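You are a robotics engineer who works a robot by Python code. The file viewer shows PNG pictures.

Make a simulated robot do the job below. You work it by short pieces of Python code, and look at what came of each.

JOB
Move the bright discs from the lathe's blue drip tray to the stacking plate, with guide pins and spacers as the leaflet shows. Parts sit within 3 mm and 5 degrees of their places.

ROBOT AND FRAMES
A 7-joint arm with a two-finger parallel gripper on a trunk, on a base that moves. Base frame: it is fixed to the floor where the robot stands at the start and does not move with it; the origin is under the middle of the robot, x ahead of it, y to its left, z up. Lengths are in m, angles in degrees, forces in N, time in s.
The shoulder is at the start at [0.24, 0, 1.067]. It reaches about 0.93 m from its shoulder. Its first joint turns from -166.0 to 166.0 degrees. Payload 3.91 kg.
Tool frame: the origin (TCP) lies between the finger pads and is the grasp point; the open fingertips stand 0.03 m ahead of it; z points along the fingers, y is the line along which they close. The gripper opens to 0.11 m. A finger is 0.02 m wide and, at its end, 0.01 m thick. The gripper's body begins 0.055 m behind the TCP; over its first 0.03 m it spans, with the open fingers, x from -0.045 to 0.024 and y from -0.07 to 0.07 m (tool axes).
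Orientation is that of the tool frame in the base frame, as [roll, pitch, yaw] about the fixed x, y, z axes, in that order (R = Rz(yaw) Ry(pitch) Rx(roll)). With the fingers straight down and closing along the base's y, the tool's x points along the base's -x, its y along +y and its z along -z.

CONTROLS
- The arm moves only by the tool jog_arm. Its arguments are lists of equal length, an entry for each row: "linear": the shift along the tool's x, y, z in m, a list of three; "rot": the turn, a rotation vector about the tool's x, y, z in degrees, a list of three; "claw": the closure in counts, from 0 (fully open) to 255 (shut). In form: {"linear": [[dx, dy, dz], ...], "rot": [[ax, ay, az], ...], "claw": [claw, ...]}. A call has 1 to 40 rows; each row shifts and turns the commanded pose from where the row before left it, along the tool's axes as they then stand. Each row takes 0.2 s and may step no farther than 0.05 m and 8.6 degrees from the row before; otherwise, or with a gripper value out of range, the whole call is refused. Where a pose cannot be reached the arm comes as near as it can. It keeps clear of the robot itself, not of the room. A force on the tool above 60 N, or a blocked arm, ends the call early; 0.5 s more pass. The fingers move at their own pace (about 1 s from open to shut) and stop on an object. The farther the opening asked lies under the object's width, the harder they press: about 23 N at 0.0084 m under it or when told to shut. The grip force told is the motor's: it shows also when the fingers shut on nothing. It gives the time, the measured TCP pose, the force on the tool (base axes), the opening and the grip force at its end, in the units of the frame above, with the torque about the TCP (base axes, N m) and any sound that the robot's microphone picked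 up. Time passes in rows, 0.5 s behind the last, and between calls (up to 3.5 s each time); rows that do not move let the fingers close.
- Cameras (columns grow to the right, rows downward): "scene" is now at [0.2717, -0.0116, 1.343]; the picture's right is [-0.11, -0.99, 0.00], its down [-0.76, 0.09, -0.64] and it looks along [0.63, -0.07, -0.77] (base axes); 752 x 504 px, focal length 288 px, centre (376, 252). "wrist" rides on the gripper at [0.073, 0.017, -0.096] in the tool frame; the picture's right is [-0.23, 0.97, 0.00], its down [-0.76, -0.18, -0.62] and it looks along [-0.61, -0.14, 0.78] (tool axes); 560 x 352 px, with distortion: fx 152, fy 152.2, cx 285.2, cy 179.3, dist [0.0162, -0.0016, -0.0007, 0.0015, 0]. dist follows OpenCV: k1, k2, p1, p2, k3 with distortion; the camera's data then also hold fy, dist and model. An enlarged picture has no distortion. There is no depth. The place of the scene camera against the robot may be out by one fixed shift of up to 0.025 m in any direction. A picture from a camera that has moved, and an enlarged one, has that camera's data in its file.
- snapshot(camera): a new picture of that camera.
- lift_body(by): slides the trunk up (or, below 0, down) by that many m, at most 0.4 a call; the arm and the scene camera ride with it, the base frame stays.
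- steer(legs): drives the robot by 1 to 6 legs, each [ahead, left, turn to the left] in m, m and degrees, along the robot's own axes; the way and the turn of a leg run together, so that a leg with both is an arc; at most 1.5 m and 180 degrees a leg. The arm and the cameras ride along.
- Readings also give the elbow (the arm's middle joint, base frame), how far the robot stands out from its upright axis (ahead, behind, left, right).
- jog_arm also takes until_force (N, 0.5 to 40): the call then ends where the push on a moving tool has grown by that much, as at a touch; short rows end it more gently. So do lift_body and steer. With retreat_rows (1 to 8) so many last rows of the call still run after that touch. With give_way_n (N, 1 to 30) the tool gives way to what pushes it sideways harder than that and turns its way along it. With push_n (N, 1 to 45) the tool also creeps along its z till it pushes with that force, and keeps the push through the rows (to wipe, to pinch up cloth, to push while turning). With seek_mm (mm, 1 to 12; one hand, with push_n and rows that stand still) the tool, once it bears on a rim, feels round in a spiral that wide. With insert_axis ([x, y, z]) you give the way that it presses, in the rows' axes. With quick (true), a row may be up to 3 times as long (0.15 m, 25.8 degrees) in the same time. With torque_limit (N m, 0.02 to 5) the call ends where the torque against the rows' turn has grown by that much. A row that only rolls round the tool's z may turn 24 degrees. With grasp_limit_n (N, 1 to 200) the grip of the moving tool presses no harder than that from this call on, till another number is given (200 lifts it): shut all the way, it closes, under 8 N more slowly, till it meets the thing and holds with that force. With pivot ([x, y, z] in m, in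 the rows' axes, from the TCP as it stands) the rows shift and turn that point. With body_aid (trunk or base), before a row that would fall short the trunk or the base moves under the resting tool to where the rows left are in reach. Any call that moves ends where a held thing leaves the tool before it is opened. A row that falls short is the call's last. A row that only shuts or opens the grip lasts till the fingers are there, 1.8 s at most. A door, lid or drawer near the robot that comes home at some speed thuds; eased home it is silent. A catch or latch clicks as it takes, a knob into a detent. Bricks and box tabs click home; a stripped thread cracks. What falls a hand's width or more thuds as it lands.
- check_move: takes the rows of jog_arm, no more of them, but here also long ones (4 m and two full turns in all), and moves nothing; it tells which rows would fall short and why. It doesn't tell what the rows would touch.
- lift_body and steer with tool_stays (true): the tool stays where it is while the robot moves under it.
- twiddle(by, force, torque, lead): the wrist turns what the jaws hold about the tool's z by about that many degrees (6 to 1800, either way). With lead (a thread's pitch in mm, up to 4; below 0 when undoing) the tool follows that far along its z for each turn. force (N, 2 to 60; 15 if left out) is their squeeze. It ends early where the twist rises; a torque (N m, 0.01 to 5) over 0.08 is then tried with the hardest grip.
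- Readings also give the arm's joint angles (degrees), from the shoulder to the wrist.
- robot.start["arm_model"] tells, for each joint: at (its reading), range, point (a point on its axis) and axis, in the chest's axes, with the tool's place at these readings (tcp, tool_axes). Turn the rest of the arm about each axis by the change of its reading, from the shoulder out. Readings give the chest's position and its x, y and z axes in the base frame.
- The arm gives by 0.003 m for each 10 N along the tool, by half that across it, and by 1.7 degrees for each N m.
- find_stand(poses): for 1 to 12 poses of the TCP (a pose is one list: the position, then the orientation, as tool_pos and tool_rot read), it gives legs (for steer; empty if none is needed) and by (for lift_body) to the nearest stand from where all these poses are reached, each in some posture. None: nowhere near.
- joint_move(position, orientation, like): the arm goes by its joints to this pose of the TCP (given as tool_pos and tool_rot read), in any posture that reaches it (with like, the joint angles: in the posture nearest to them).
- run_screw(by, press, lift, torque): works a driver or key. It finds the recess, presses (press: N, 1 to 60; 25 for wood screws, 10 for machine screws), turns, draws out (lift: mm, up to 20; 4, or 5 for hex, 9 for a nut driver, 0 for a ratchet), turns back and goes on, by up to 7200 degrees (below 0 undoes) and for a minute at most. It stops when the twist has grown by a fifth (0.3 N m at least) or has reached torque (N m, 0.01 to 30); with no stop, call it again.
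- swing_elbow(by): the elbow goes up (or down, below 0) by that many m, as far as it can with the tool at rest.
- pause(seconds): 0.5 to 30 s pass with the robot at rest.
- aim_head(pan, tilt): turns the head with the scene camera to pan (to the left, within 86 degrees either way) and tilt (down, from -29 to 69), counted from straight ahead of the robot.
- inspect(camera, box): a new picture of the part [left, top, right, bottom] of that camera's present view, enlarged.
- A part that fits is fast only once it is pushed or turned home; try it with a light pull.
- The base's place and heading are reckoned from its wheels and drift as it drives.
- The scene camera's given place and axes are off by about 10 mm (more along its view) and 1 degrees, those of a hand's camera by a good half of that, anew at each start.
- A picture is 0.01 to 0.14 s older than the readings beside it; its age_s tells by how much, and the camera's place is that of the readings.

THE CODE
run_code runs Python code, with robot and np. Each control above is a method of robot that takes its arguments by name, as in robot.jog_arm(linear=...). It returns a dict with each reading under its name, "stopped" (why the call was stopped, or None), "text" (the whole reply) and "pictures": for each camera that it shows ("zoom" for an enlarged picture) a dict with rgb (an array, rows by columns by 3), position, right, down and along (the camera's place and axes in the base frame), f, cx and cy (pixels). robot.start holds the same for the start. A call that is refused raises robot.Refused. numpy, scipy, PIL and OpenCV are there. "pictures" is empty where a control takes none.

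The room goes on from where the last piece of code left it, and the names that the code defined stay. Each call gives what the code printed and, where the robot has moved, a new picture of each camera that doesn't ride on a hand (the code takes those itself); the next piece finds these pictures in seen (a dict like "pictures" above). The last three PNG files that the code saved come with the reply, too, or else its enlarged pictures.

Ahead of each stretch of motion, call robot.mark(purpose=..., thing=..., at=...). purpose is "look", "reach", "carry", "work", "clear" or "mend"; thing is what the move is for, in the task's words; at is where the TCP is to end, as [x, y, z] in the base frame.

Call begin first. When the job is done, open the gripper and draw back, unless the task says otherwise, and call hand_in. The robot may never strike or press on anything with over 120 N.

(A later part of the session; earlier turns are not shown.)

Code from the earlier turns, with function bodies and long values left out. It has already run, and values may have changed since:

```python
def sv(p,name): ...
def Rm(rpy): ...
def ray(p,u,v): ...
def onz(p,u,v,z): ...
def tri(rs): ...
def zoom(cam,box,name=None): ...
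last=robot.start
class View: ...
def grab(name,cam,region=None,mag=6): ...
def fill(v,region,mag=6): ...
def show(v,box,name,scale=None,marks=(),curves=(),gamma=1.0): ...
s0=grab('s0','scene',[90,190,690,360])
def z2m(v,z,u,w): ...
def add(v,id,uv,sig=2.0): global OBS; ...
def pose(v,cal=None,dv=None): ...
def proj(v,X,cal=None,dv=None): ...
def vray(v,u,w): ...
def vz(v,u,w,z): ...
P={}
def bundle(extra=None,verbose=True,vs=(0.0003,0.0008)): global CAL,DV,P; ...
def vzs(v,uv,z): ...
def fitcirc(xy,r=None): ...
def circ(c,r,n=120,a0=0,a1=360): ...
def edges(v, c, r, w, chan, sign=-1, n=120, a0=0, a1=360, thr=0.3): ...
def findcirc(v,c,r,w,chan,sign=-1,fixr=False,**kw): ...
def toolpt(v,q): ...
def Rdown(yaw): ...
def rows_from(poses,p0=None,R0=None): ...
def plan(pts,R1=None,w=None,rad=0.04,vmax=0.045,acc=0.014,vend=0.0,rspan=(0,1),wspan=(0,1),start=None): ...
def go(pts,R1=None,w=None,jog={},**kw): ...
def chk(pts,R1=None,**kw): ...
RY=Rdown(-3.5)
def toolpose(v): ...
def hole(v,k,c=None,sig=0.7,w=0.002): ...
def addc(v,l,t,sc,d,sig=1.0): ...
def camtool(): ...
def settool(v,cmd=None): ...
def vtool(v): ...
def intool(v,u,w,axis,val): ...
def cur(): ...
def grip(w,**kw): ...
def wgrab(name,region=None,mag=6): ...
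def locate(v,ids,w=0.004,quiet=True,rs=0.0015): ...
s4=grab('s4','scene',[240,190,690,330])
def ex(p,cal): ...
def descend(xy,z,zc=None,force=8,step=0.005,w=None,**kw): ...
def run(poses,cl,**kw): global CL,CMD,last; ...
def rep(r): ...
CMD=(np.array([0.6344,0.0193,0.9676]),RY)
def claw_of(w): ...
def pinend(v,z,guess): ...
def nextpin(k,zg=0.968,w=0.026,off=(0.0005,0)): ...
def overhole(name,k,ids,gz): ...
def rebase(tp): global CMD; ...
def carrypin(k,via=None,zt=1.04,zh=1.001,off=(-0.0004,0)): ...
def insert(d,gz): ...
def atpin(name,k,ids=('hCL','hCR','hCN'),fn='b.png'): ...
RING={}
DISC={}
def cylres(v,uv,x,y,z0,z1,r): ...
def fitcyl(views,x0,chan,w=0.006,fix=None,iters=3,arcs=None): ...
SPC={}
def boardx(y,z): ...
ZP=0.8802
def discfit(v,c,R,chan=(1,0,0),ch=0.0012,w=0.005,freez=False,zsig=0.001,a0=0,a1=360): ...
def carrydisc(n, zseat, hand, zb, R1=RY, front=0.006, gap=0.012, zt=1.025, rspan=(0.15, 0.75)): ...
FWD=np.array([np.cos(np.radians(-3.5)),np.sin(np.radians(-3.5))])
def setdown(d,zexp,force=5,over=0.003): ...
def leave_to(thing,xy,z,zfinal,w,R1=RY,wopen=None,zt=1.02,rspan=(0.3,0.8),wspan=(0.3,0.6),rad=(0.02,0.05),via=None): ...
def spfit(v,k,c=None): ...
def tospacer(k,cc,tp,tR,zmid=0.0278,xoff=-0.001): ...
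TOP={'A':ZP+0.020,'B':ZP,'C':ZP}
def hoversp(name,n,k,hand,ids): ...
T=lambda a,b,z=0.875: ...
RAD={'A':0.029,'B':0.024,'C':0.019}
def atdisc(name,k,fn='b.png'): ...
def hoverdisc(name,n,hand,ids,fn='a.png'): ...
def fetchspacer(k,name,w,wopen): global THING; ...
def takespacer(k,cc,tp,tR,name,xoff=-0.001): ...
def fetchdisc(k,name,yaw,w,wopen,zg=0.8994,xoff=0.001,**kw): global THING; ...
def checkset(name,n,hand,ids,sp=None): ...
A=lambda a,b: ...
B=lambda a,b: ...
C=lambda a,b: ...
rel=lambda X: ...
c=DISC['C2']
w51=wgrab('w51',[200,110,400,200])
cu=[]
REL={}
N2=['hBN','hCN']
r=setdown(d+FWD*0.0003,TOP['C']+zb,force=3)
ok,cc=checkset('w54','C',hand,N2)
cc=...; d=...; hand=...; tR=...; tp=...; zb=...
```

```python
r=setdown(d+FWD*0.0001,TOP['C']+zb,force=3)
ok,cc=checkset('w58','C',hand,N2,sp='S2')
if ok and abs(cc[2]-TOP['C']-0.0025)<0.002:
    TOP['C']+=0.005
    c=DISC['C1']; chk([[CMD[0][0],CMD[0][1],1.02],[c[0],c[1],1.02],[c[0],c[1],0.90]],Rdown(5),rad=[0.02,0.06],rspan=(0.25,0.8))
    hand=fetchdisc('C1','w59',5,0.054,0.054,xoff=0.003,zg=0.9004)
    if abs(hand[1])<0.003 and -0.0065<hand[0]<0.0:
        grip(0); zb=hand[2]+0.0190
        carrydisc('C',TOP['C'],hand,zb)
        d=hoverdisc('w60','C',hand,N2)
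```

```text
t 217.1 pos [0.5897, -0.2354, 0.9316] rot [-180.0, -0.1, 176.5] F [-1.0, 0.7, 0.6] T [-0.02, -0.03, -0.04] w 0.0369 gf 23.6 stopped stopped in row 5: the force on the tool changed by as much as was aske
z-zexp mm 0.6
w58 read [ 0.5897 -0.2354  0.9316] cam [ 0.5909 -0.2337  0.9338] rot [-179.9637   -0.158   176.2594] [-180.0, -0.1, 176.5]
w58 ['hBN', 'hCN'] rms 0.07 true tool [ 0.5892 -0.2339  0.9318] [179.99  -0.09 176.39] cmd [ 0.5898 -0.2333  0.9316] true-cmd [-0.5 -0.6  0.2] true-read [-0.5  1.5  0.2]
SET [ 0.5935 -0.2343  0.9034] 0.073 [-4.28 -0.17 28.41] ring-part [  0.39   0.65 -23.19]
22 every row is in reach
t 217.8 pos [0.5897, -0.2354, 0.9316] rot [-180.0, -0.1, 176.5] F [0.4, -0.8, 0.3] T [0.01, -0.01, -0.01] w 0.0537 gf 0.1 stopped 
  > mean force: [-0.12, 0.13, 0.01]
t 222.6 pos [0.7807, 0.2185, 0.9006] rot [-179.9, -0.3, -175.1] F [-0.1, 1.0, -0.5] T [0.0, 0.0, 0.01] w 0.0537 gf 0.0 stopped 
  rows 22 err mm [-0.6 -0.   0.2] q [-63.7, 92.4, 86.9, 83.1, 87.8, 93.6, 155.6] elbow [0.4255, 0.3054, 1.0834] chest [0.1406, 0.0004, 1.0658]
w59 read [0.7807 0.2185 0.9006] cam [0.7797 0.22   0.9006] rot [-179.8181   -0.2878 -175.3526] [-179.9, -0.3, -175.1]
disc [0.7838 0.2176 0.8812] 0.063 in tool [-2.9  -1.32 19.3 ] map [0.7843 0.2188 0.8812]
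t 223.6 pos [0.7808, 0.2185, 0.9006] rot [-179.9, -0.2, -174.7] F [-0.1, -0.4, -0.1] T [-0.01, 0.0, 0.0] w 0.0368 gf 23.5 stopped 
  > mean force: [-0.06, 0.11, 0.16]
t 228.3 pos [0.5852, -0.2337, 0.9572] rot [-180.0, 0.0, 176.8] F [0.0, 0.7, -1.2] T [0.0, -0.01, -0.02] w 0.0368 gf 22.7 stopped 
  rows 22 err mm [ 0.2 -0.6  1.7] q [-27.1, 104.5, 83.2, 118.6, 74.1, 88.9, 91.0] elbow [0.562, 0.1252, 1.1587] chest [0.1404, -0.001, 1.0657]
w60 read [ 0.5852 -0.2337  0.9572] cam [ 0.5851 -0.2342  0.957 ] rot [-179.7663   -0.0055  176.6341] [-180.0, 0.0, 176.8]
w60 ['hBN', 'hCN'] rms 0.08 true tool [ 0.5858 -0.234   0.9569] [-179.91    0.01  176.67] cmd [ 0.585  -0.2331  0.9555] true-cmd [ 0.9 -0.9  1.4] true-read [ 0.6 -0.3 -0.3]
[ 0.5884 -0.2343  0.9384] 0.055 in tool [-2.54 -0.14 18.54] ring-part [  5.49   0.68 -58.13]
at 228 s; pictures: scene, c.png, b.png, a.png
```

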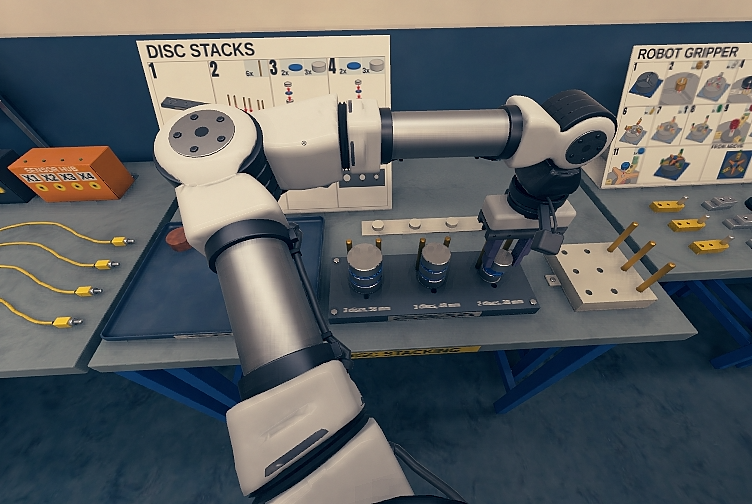

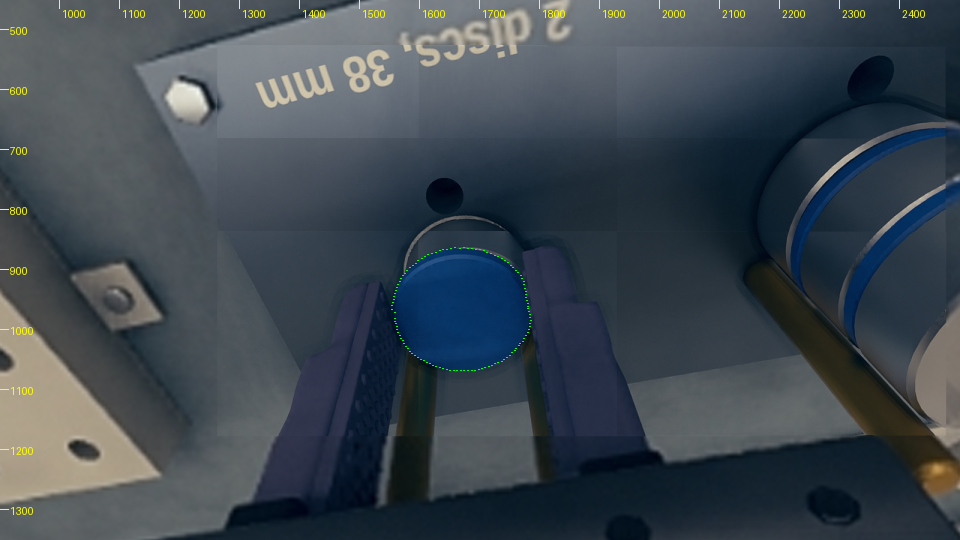

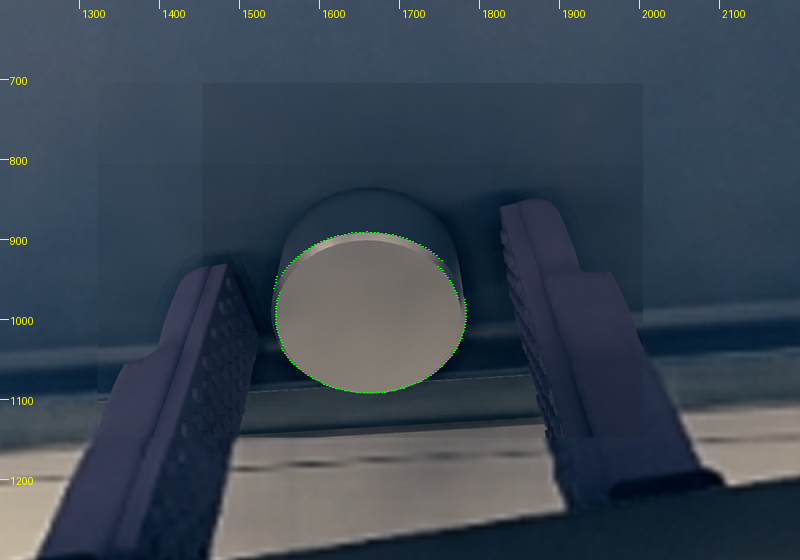

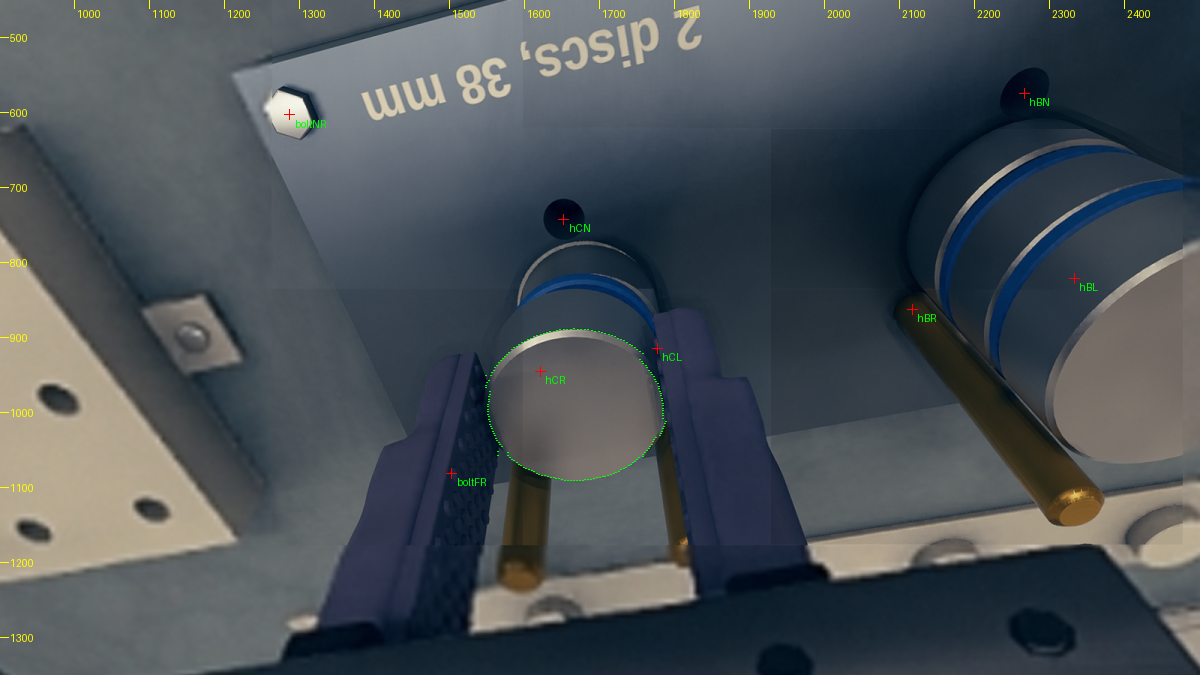

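```python
r=setdown(d+FWD*0.0003,TOP['C']+zb,force=3)
ok,cc=checkset('w61','C',hand,N2)
def atpin2(name,k):
    v=wgrab(name,[255,120,300,185]); tp,tR=vtool(v)
    # block holes as reference
    g=lambda i:np.r_[P[f'top{i}'][:2],0.8882]
    ids=[]
    for i in (6,7,3,4,0,1):
        P[f'blk{i}']=g(i); q=proj(v,g(i))
        if 150<q[1]<1150 and q[0]>1780: ids.append(f'blk{i}')
    c=P[k].copy(); o,_=pose(v); a=np.degrees(np.arctan2(o[1]-c[1],o[0]-c[0]))
    cc,r,e,uv=findcirc(v,c-[0,0,0.0015],0.005,0.003,[1,0.3,-1],-1,fixr=True,a0=a+100,a1=a+260,n=60)
    e_=(cc+[0,0,0.0015]-tp)@tR; print('pin top',cc,round(e*1000,3),'in tool',(e_*1000).round(1),'by map',((P[k]-tp)@tR*1000).round(1))
    show(v,[1400,700,1950,1150],'b.png',marks=[(*proj(v,P[k]),k)],curves=[uv],scale=1.6)
    return e_,tp,tR,cc
if ok and abs(cc[2]-TOP['C']-0.0188)<0.002:
    TOP['C']+=0.020
    leave_to('guide pin',P['top8'][:2]-FWD*0.001,0.9830,0.9830,0.028,wopen=0.052,zt=1.03,rad=(0.025,0.03),wspan=(0.25,0.5)); THING='guide pin'
    e,tp,tR,cc=atpin2('w62','top8')
```

```text
t 230.0 pos [0.5914, -0.2345, 0.9439] rot [-180.0, 0.0, 176.8] F [-0.4, 0.9, -2.0] T [0.02, 0.01, -0.04] w 0.0368 gf 22.9 stopped stopped in row 5: the force on the tool changed by as much as was aske
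z-zexp mm 0.4
w61 read [ 0.5914 -0.2345  0.9439] cam [ 0.5917 -0.234   0.9447] rot [-179.8022    0.0073  176.606 ] [-180.0, 0.0, 176.8]
w61 ['hBN', 'hCN'] rms 0.07 true tool [ 0.5917 -0.2339  0.9435] [-179.92    0.    176.67] cmd [ 0.5916 -0.2333  0.9439] true-cmd [ 0.1 -0.6 -0.4] true-read [ 0.3  0.6 -0.4]
SET [ 0.5942 -0.2342  0.925 ] 0.061 [-2.49 -0.12 18.44] ring-part [ -0.3    0.56 -44.79]
t 230.7 pos [0.5914, -0.2346, 0.9439] rot [-180.0, 0.0, 176.8] F [0.2, 0.1, -0.3] T [0.01, 0.02, 0.0] w 0.052 gf 0.1 stopped 
  > mean force: [-0.15, 0.09, -0.44]
t 234.2 pos [0.5241, -0.4753, 0.9835] rot [179.9, -0.1, 176.7] F [0.9, -0.6, 0.2] T [-0.01, -0.02, 0.01] w 0.0277 gf 0.0 stopped 
  rows 15 err mm [-1.  -0.4  0.5] q [13.8, 107.7, 90.1, 87.8, 72.3, 90.5, 81.7] elbow [0.5639, -0.1163, 1.1744] chest [0.1402, -0.001, 1.0657]
w62 read [ 0.5241 -0.4753  0.9835] cam [ 0.5255 -0.4759  0.9828] rot [-179.9394   -0.0922  176.5112] [179.9, -0.1, 176.7]
pin top [ 0.5249 -0.4758  0.9601] 0.162 in tool [-0.3 -0.6 21.6] by map [-1.4  0.3 21.6]
at 234 s; pictures: scene, c.png, b.png
```

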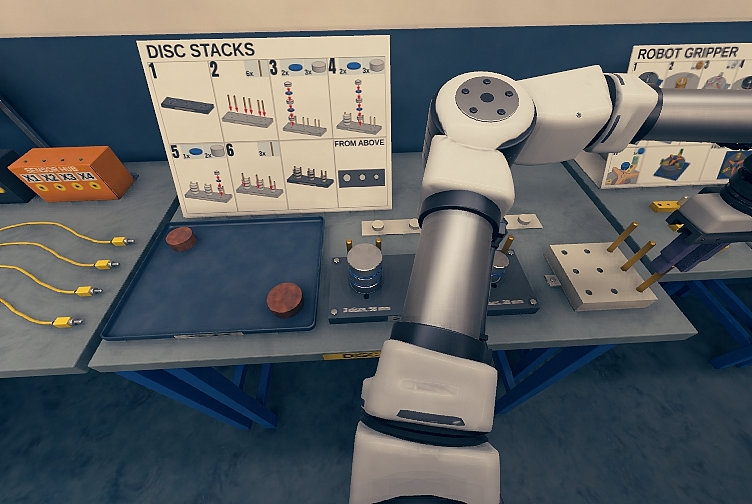

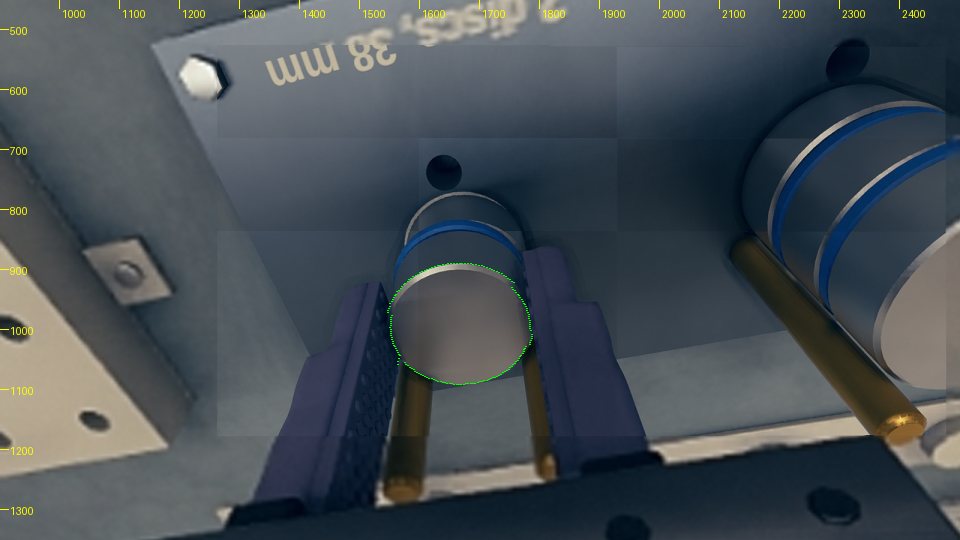

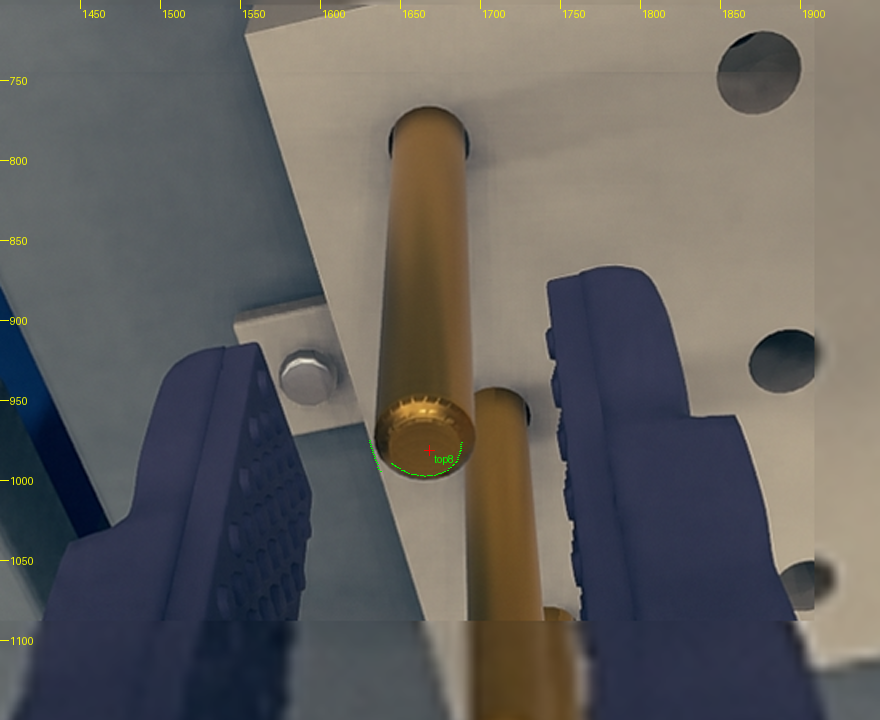

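```python
def carryfront(k,gz,xin,via,front=0.006):
    grip(0); seat=P[k][:2]+FWD*xin; h=seat-FWD*front; zt=0.9617+gz+0.068; zh=0.9617+gz+0.034
    robot.mark(purpose='carry',thing='guide pin',at=[seat[0],seat[1],0.9614+gz])
    pts=[[CMD[0][0],CMD[0][1],zt]]+[[v[0],v[1],zt-0.004] for v in via]+[[*(h-FWD*0.014),zh+0.016],[h[0],h[1],zh]]
    rad=[0.028]+[0.08]*len(via)+[0.02]
    poses,cl=plan(pts,RY,rad=rad)
    pp=np.array([p for p,_ in poses]); dense=np.concatenate([np.linspace(a,b,10) for a,b in zip(pp[:-1],pp[1:])])
    print('clearance mm',{n:round((np.linalg.norm(dense[:,:2]-FWD*xin-RING[n][:2],axis=1).min()-RAD[n]-0.005)*1000,1) for n in 'ABC'},{i:round((np.linalg.norm(dense[:,:2]-P[i][:2],axis=1).min()-0.010)*1000,1) for i in ('hCN','hBN','hAN','hCR','top5','top2')})
    go(pts,RY,rad=rad)
def overfront(name,k,ids,gz):
    v=wgrab(name); 
    uv=proj(v,np.array([P[i] for i in ids+[k]])); 
    ok=[i for i,q in zip(ids,uv) if 300<q[0]<3000 and 150<q[1]<1200]
    uv=proj(v,np.array([P[i] for i in ok+[k]]))/6
    fill(v,[uv[:,0].min()-10,uv[:,1].min()-10,uv[:,0].max()+10,uv[:,1].max()+10]); fill(v,[250,120,310,172])
    tp,tR=locate(v,ok)
    c,r,e,uv=pinend(v,tp[2]-gz-0.0977,tp[:2])
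    print('pin end',c,'e',round(e*1000,3),'in tool',((c-tp)@tR*1000).round(2),'hole-pin mm',((P[k]-c)*1000).round(2),'px',proj(v,c))
    show(v,[1500,700,1850,1030],'a.png',curves=[uv,proj(v,circ(P[k],0.00522)),proj(v,circ([c[0],c[1],tp[2]-gz],0.0035,n=40))],gamma=0.7,scale=3)
    rebase(tp)
    return (P[k]-c)[:2]
rebase(tp); gz=0.0214
carryfront('hAN',gz,-0.001,[])
d=overfront('w63','hAN',['hBN','hCN'],gz)
```

```text
t 234.9 pos [0.5241, -0.4753, 0.9834] rot [179.9, -0.1, 176.7] F [0.6, 0.7, -0.1] T [0.01, -0.02, -0.01] w 0.0085 gf 22.7 stopped 
  > mean force: [0.14, -0.14, -0.09]
clearance mm {'A': np.float64(6.8), 'B': np.float64(25.4), 'C': np.float64(30.0)} {'hCN': np.float64(20.1), 'hBN': np.float64(15.7), 'hAN': np.float64(-3.0), 'hCR': np.float64(62.5), 'top5': np.float64(36.8), 'top2': np.float64(81.5)}
t 239.0 pos [0.5645, -0.0003, 1.0163] rot [179.9, -0.1, 176.7] F [-0.4, -0.5, -1.3] T [0.02, 0.05, 0.02] w 0.0085 gf 22.8 stopped 
  rows 18 err mm [-1.9  1.  -0.8] q [-68.1, 100.9, 66.6, 131.3, 66.1, 99.7, 115.8] elbow [0.4006, 0.3134, 1.1465] chest [0.1407, 0.0006, 1.0654]
w63 read [ 0.5645 -0.0003  1.0163] cam [0.5658 0.0007 1.018 ] rot [-179.9074   -0.0703  176.4646] [179.9, -0.1, 176.7]
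w63 ['hBN', 'hCN'] rms 0.12 true tool [0.566  0.0002 1.017 ] [-180.     -0.05  176.59] cmd [ 0.5664 -0.0013  1.0171] true-cmd [-0.4  1.5 -0.1] true-read [1.5 0.5 0.7]
pin end [0.5665 0.0001 0.8979] e 0.023 in tool [ -0.64  -0.01 119.1 ] hole-pin mm [  6.87  -1.88 -17.7 ] px [1668.1434  751.745 ]
at 239 s; pictures: scene, a.png
```

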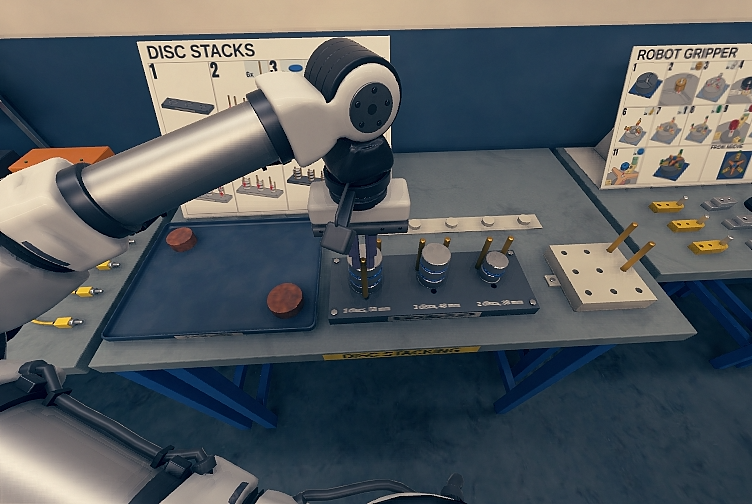

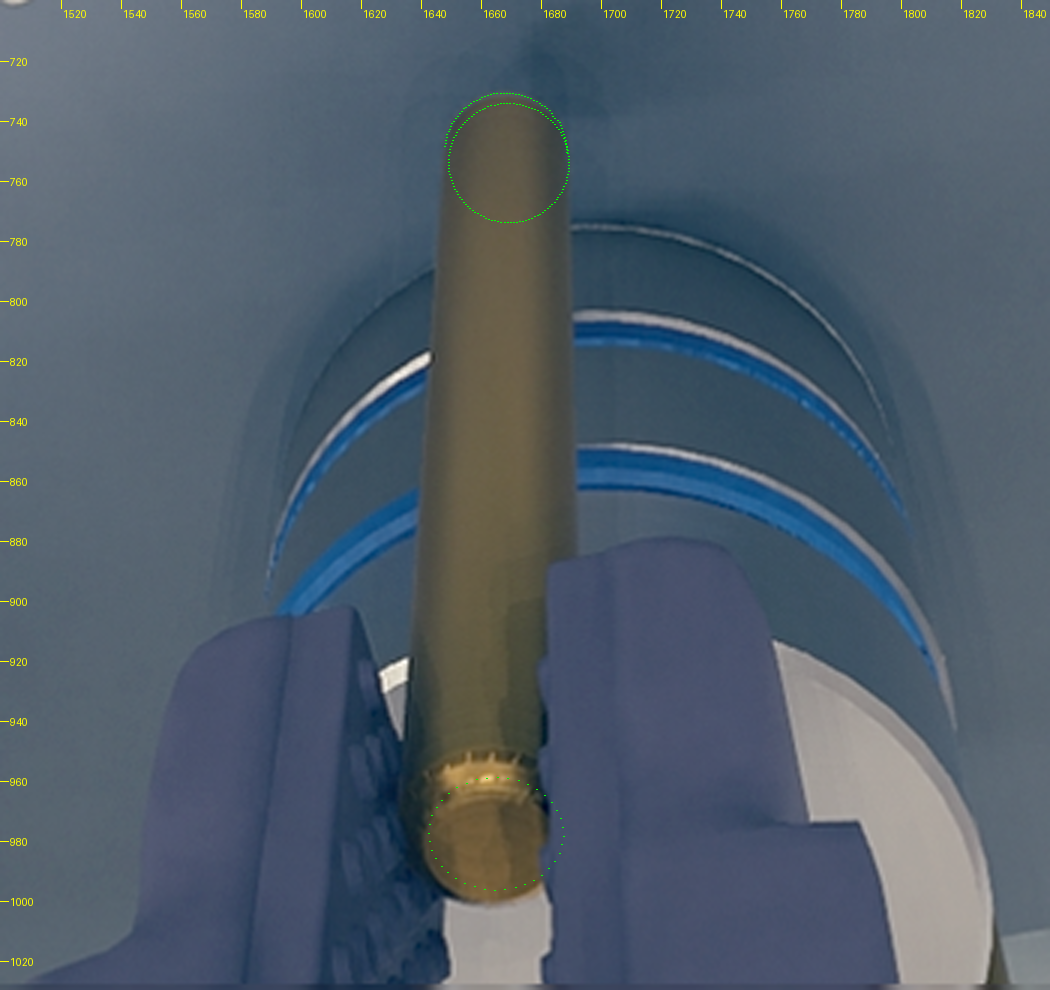

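```python
def scenecheck(name,k,c):
    q=proj(s4,P[k])/6; v=grab(name,'scene',[q[0]-60,q[1]-45,q[0]+60,q[1]+35]); 
    cc,r,e,uv=pinend(v,c[2],c[:2]); 
    try: h,r2,e2,uv2=findcirc(v,P[k],0.00522,0.002,[1,1,1],1,fixr=True,a0=100,a1=260)
    except Exception: h=P[k]; uv2=[]; e2=9
    print('scene: pin',cc,round(e*1000,3),'hole',h,round(e2*1000,3),'map',P[k],'hole-pin',((h-cc)*1000).round(2))
    q=proj(v,P[k]); show(v,[q[0]-150,q[1]-250,q[0]+150,q[1]+60],'b.png',curves=[uv,uv2],gamma=0.7,scale=3)
scenecheck('s63','hAN',np.r_[P['hAN'][:2]-d,0.8979])
```

```text
scene: pin [0.5664 0.0001 0.8979] 0.027 hole [ 0.5733 -0.0018  0.8802] 0.027 map [ 0.5734 -0.0017  0.8802] hole-pin [  6.85  -1.96 -17.72]
at 239 s; pictures: b.png
```

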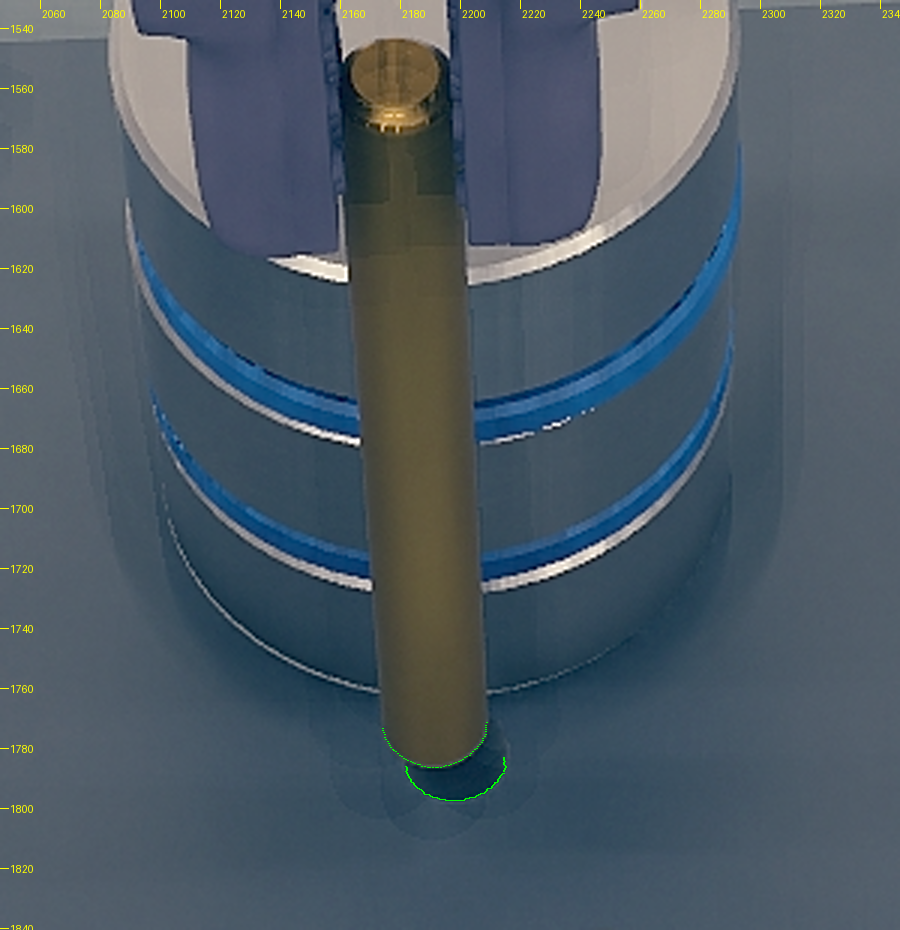

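```python
def insertfront(d,gz):
    zexp=0.9614+gz
    r=descend(CMD[0][:2]+np.array(d)-FWD*0.0002,zexp-0.003,zc=CMD[0][2]-0.0092,force=5)
    ok=abs(r['tool_pos'][2]-zexp)<0.0025
    print('inserted' if ok else 'NOT HOME',round(zexp,4)); return ok
ok=insertfront(d,gz)
s64=grab('s64','scene',[305,235,430,315]); show(s64,[2020,1520,2380,1860],'b.png',gamma=0.7,scale=2.5,marks=[proj(s64,[*P['hAN'][:2],0.9614])])
```

```text
t 241.4 pos [0.5739, -0.0018, 0.9815] rot [179.9, -0.1, 176.7] F [-0.1, 0.8, 0.4] T [0.04, 0.02, 0.02] w 0.0085 gf 22.9 stopped stopped in row 8: the force on the tool changed by as much as was aske
inserted 0.9828
at 241 s; pictures: scene, b.png
```

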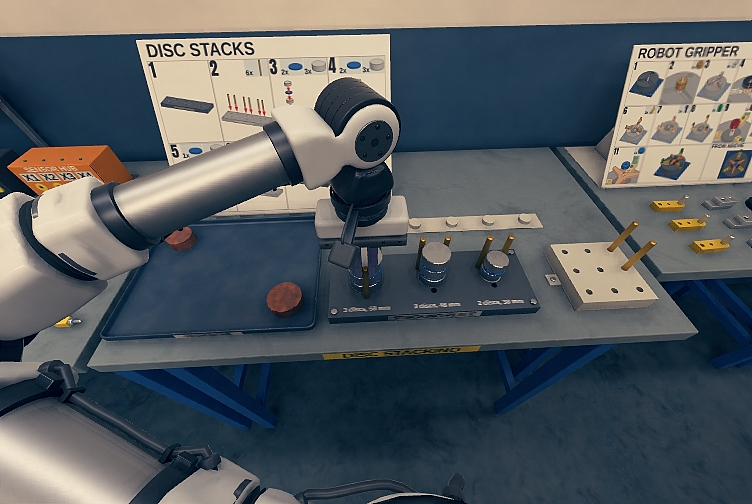

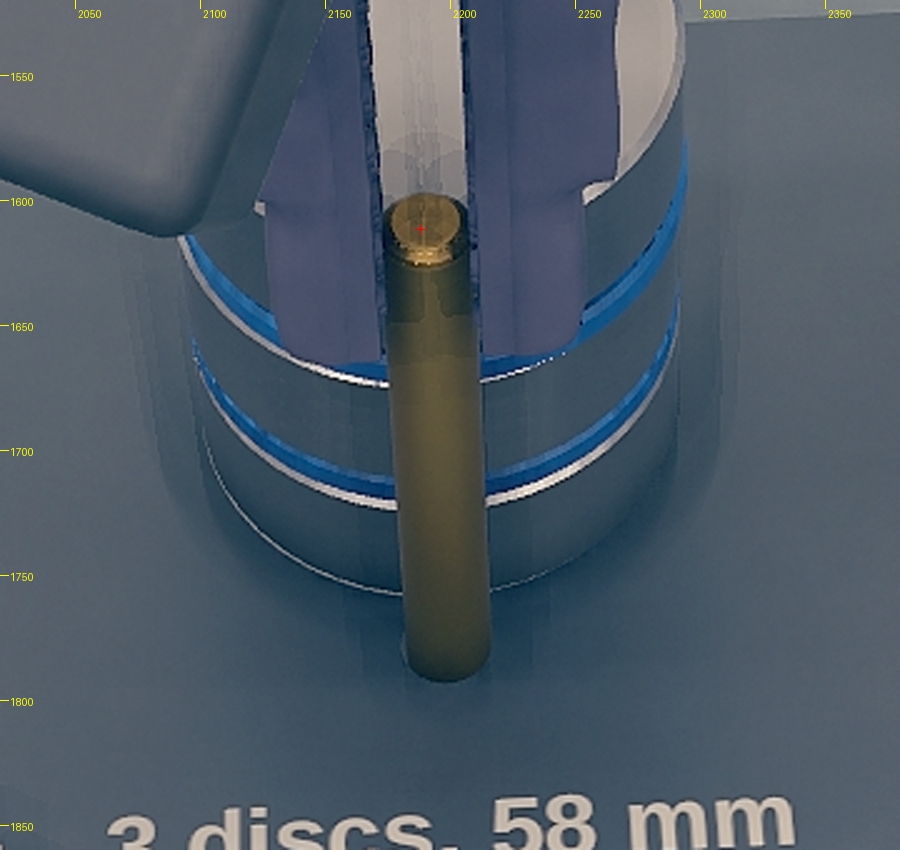

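```python
def atpin2(name,k):
    v=wgrab(name,[255,120,300,185]); tp,tR=vtool(v)
    e_=(P[k]-tp)@tR; print('by map',(e_*1000).round(1))
    show(v,[1400,700,1950,1150],'c.png',curves=[proj(v,circ(P[k],0.0035,n=30)),proj(v,circ([*P[k][:2],0.8882],0.0053,n=30))],scale=1.6)
    rebase(tp); return e_
rebase(np.r_[0.5730,-0.0017,0.9822])
leave_to('guide pin',P['top5'][:2]-FWD*0.001,0.9830,0.9830,0.026,zt=1.025,rad=(0.022,0.025))
e=atpin2('w65','top5'); gz=e[2]
if abs(e[1])<0.0015 and abs(e[0])<0.003 and 0.020<gz<0.0235:
    carryfront('hBN',gz,e[0],[(0.535,-0.27)])
    d=overfront('w66','hBN',['hCN'],gz)
    scenecheck('s66','hBN',np.r_[P['hBN'][:2]-d,CMD[0][2]-gz-0.0977])
```

```text
t 241.9 pos [0.5739, -0.0019, 0.9814] rot [179.9, -0.1, 176.6] F [0.4, 0.6, 0.4] T [-0.05, -0.01, 0.01] w 0.0257 gf 0.1 stopped 
  > mean force: [-0.11, 0.01, -0.18]
t 246.0 pos [0.5721, -0.4787, 0.9831] rot [179.9, 0.0, 176.6] F [-0.3, -1.2, 0.5] T [-0.03, 0.02, -0.03] w 0.0257 gf 0.0 stopped 
  rows 18 err mm [ 1.7 -0.8  0.1] q [14.2, 107.2, 91.5, 80.2, 72.8, 91.5, 89.0] elbow [0.5661, -0.117, 1.1662] chest [0.1395, -0.0014, 1.0635]
w65 read [ 0.5721 -0.4787  0.9831] cam [ 0.5714 -0.4799  0.9844] rot [-179.9364   -0.0439  176.4278] [179.9, 0.0, 176.6]
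by map [-0.1  0.5 21.6]
t 246.8 pos [0.5722, -0.4786, 0.983] rot [179.9, 0.0, 176.6] F [1.0, 0.3, -0.2] T [0.06, -0.02, 0.02] w 0.0087 gf 22.9 stopped 
  > mean force: [0.11, -0.08, -0.14]
clearance mm {'A': np.float64(91.3), 'B': np.float64(6.8), 'C': np.float64(29.1)} {'hCN': np.float64(18.4), 'hBN': np.float64(-3.9), 'hAN': np.float64(110.1), 'hCR': np.float64(60.0), 'top5': np.float64(-9.8), 'top2': np.float64(34.8)}
t 250.3 pos [0.5653, -0.1219, 1.0176] rot [179.9, -0.1, 176.6] F [-0.1, 0.5, -0.2] T [-0.01, -0.02, 0.02] w 0.0086 gf 23.0 stopped 
  rows 16 err mm [ 0.5 -0.4  0.3] q [-45.5, 101.5, 68.0, 127.5, 67.2, 99.9, 97.1] elbow [0.5105, 0.228, 1.1483] chest [0.1403, -0.0014, 1.0623]
w66 read [ 0.5653 -0.1219  1.0176] cam [ 0.5649 -0.1222  1.0182] rot [-179.9429   -0.1341  176.4567] [179.9, -0.1, 176.6]
w66 ['hCN'] rms 0.02 true tool [ 0.5644 -0.1219  1.0174] [179.99  -0.09 176.51] cmd [ 0.5648 -0.1215  1.0173] true-cmd [-0.5 -0.3  0. ] true-read [-0.9  0.  -0.2]
pin end [ 0.5637 -0.1215  0.898 ] e 0.024 in tool [  0.5    0.31 119.35] hole-pin mm [  7.24  -0.42 -17.81] px [1668.3678  746.4651]
scene: pin [ 0.564  -0.1218  0.898 ] 0.049 hole [ 0.5709 -0.1219  0.8802] 0.025 map [ 0.5709 -0.1219  0.8802] hole-pin [  6.82  -0.14 -17.81]
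at 250 s; pictures: scene, c.png, a.png, b.png
```

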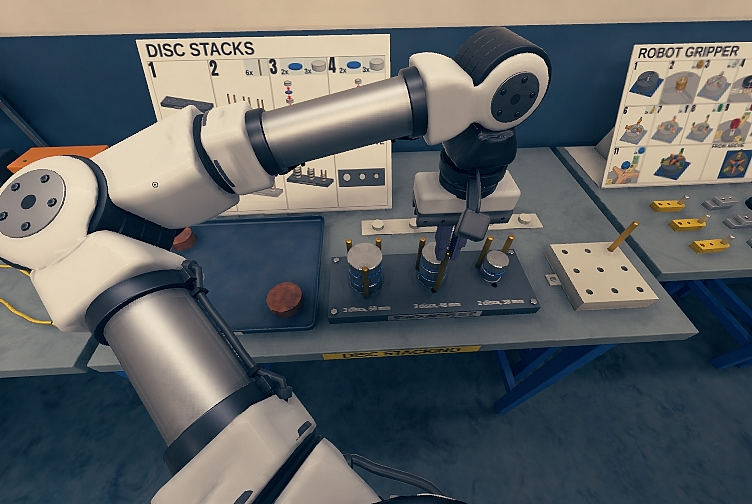

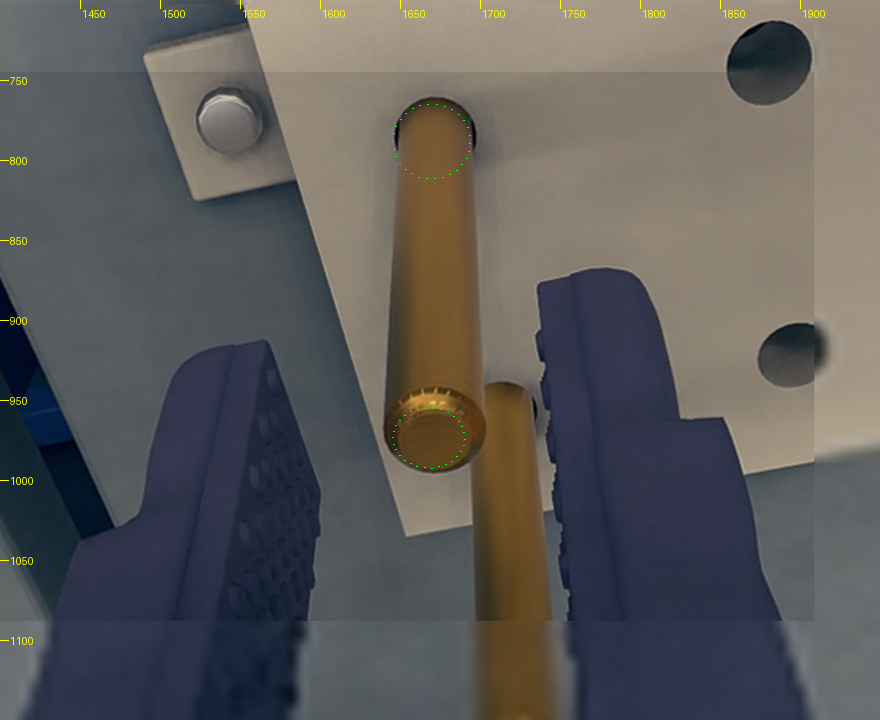

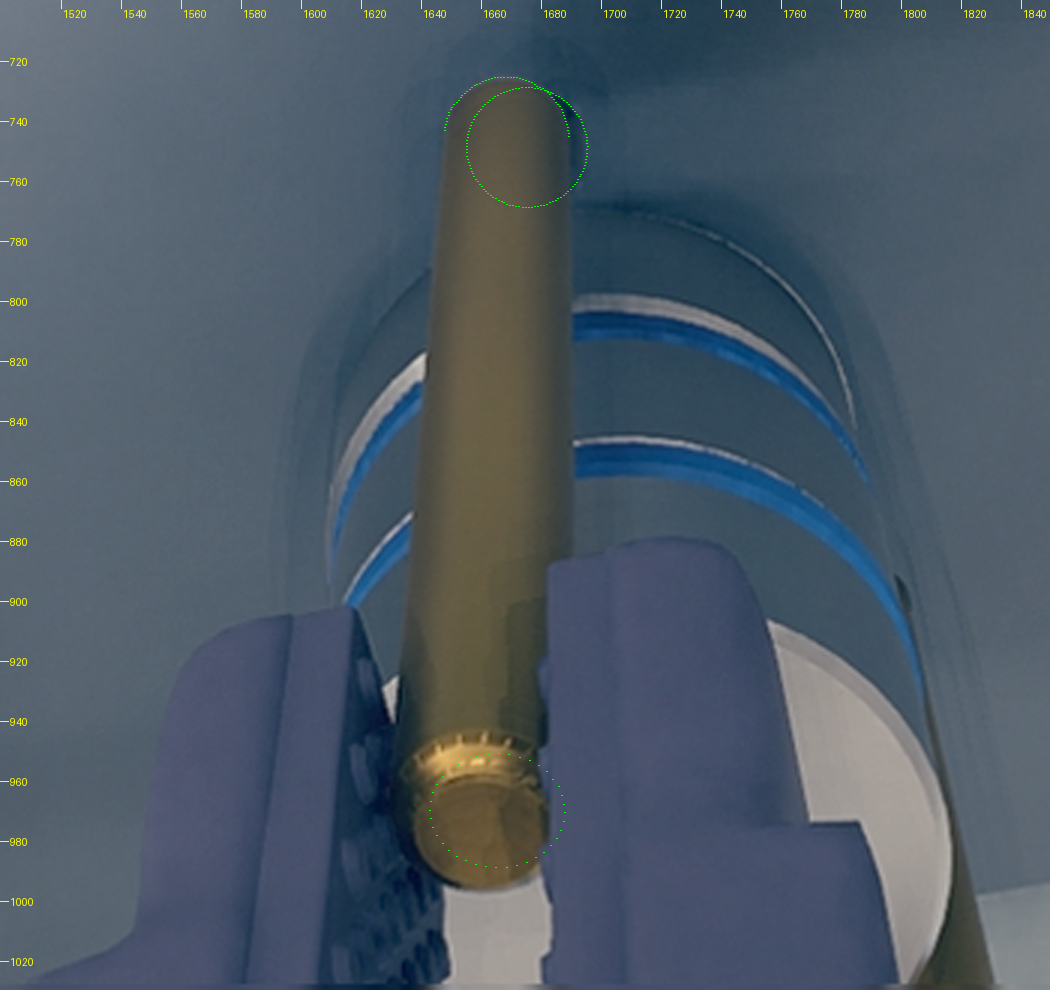

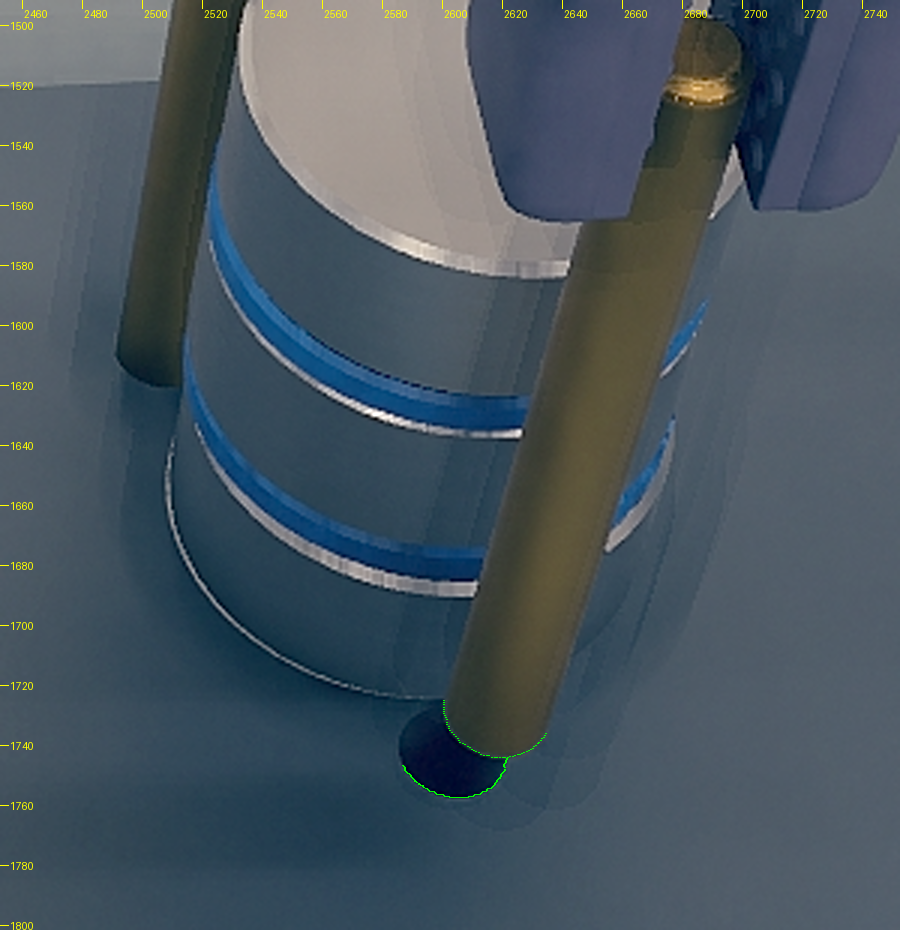

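```python
ok=insertfront(np.array([0.0074,-0.00045]),gz-0.0007)
if ok:
    s67=grab('s67','scene',[380,225,500,305]); show(s67,[2470,1480,2800,1820],'d.png',gamma=0.7,scale=2.5,marks=[proj(s67,[*P['hBN'][:2],0.9614])])
    leave_to('guide pin',P['top2'][:2]-FWD*0.001,0.968,0.968,0.026,zt=1.025,rad=(0.022,0.03))
    e=atpin2('w68','top2'); gz=e[2]
    if abs(e[1])<0.0015 and abs(e[0])<0.003:
        carryfront('hCN',gz,e[0],[])
        d=overfront('w69','hCN',['hBN'],gz)
        scenecheck('s69','hCN',np.r_[P['hCN'][:2]-d,CMD[0][2]-gz-0.0977])
```

```text
t 252.8 pos [0.5715, -0.1224, 0.9813] rot [180.0, 0.0, 176.6] F [0.2, 0.0, 0.6] T [0.0, -0.02, 0.0] w 0.0086 gf 22.7 stopped stopped in row 8: the force on the tool changed by as much as was aske
inserted 0.9823
t 253.5 pos [0.5714, -0.1223, 0.9813] rot [180.0, 0.0, 176.6] F [-0.5, 0.9, 0.4] T [-0.01, 0.02, 0.03] w 0.0258 gf 0.1 stopped 
  > mean force: [0.18, -0.09, 0.26]
t 257.0 pos [0.6152, -0.4801, 0.9681] rot [179.9, 0.0, 176.6] F [-0.6, -0.3, -0.3] T [-0.01, 0.0, 0.0] w 0.0258 gf 0.1 stopped 
  rows 16 err mm [0.2 0.5 0.1] q [14.7, 103.4, 91.1, 73.3, 76.8, 92.9, 95.1] elbow [0.5668, -0.1244, 1.1491] chest [0.1398, 0.0, 1.0637]
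w68 read [ 0.6152 -0.4801  0.9681] cam [ 0.6155 -0.4808  0.969 ] rot [-179.9504   -0.0251  176.5077] [179.9, 0.0, 176.6]
by map [-0.9 -0.2  6.5]
t 257.8 pos [0.6152, -0.4801, 0.9682] rot [180.0, 0.0, 176.6] F [-0.3, -0.6, 0.2] T [-0.02, -0.01, 0.02] w 0.0087 gf 23.3 stopped 
  > mean force: [0.17, 0.12, -0.1]
clearance mm {'A': np.float64(198.2), 'B': np.float64(85.3), 'C': np.float64(6.8)} {'hCN': np.float64(-3.1), 'hBN': np.float64(100.1), 'hAN': np.float64(220.2), 'hCR': np.float64(42.3), 'top5': np.float64(31.7), 'top2': np.float64(-9.1)}
t 261.0 pos [0.5617, -0.2335, 1.0043] rot [179.9, -0.1, 176.6] F [-0.2, 0.1, -0.1] T [-0.01, 0.0, 0.01] w 0.0087 gf 23.1 stopped 
  rows 14 err mm [-0.5 -1.9  2.1] q [-27.2, 106.3, 75.8, 119.5, 68.8, 93.9, 88.3] elbow [0.5632, 0.1275, 1.1713] chest [0.1408, -0.0001, 1.0634]
w69 read [ 0.5617 -0.2335  1.0043] cam [ 0.5621 -0.2333  1.0054] rot [-179.9216   -0.0122  176.5215] [179.9, -0.1, 176.6]
no holes
pin end [ 0.5619 -0.2328  0.8993] e 0.021 in tool [ -0.06  -0.18 104.19] hole-pin mm [  7.13   0.75 -19.06] px [1666.5027  773.2359]
scene: pin [ 0.5624 -0.2332  0.8993] 0.044 hole [ 0.5691 -0.2322  0.8802] 0.027 map [ 0.5691 -0.2321  0.8802] hole-pin [  6.69   1.03 -19.06]
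at 261 s; pictures: scene, c.png, a.png, b.png
```

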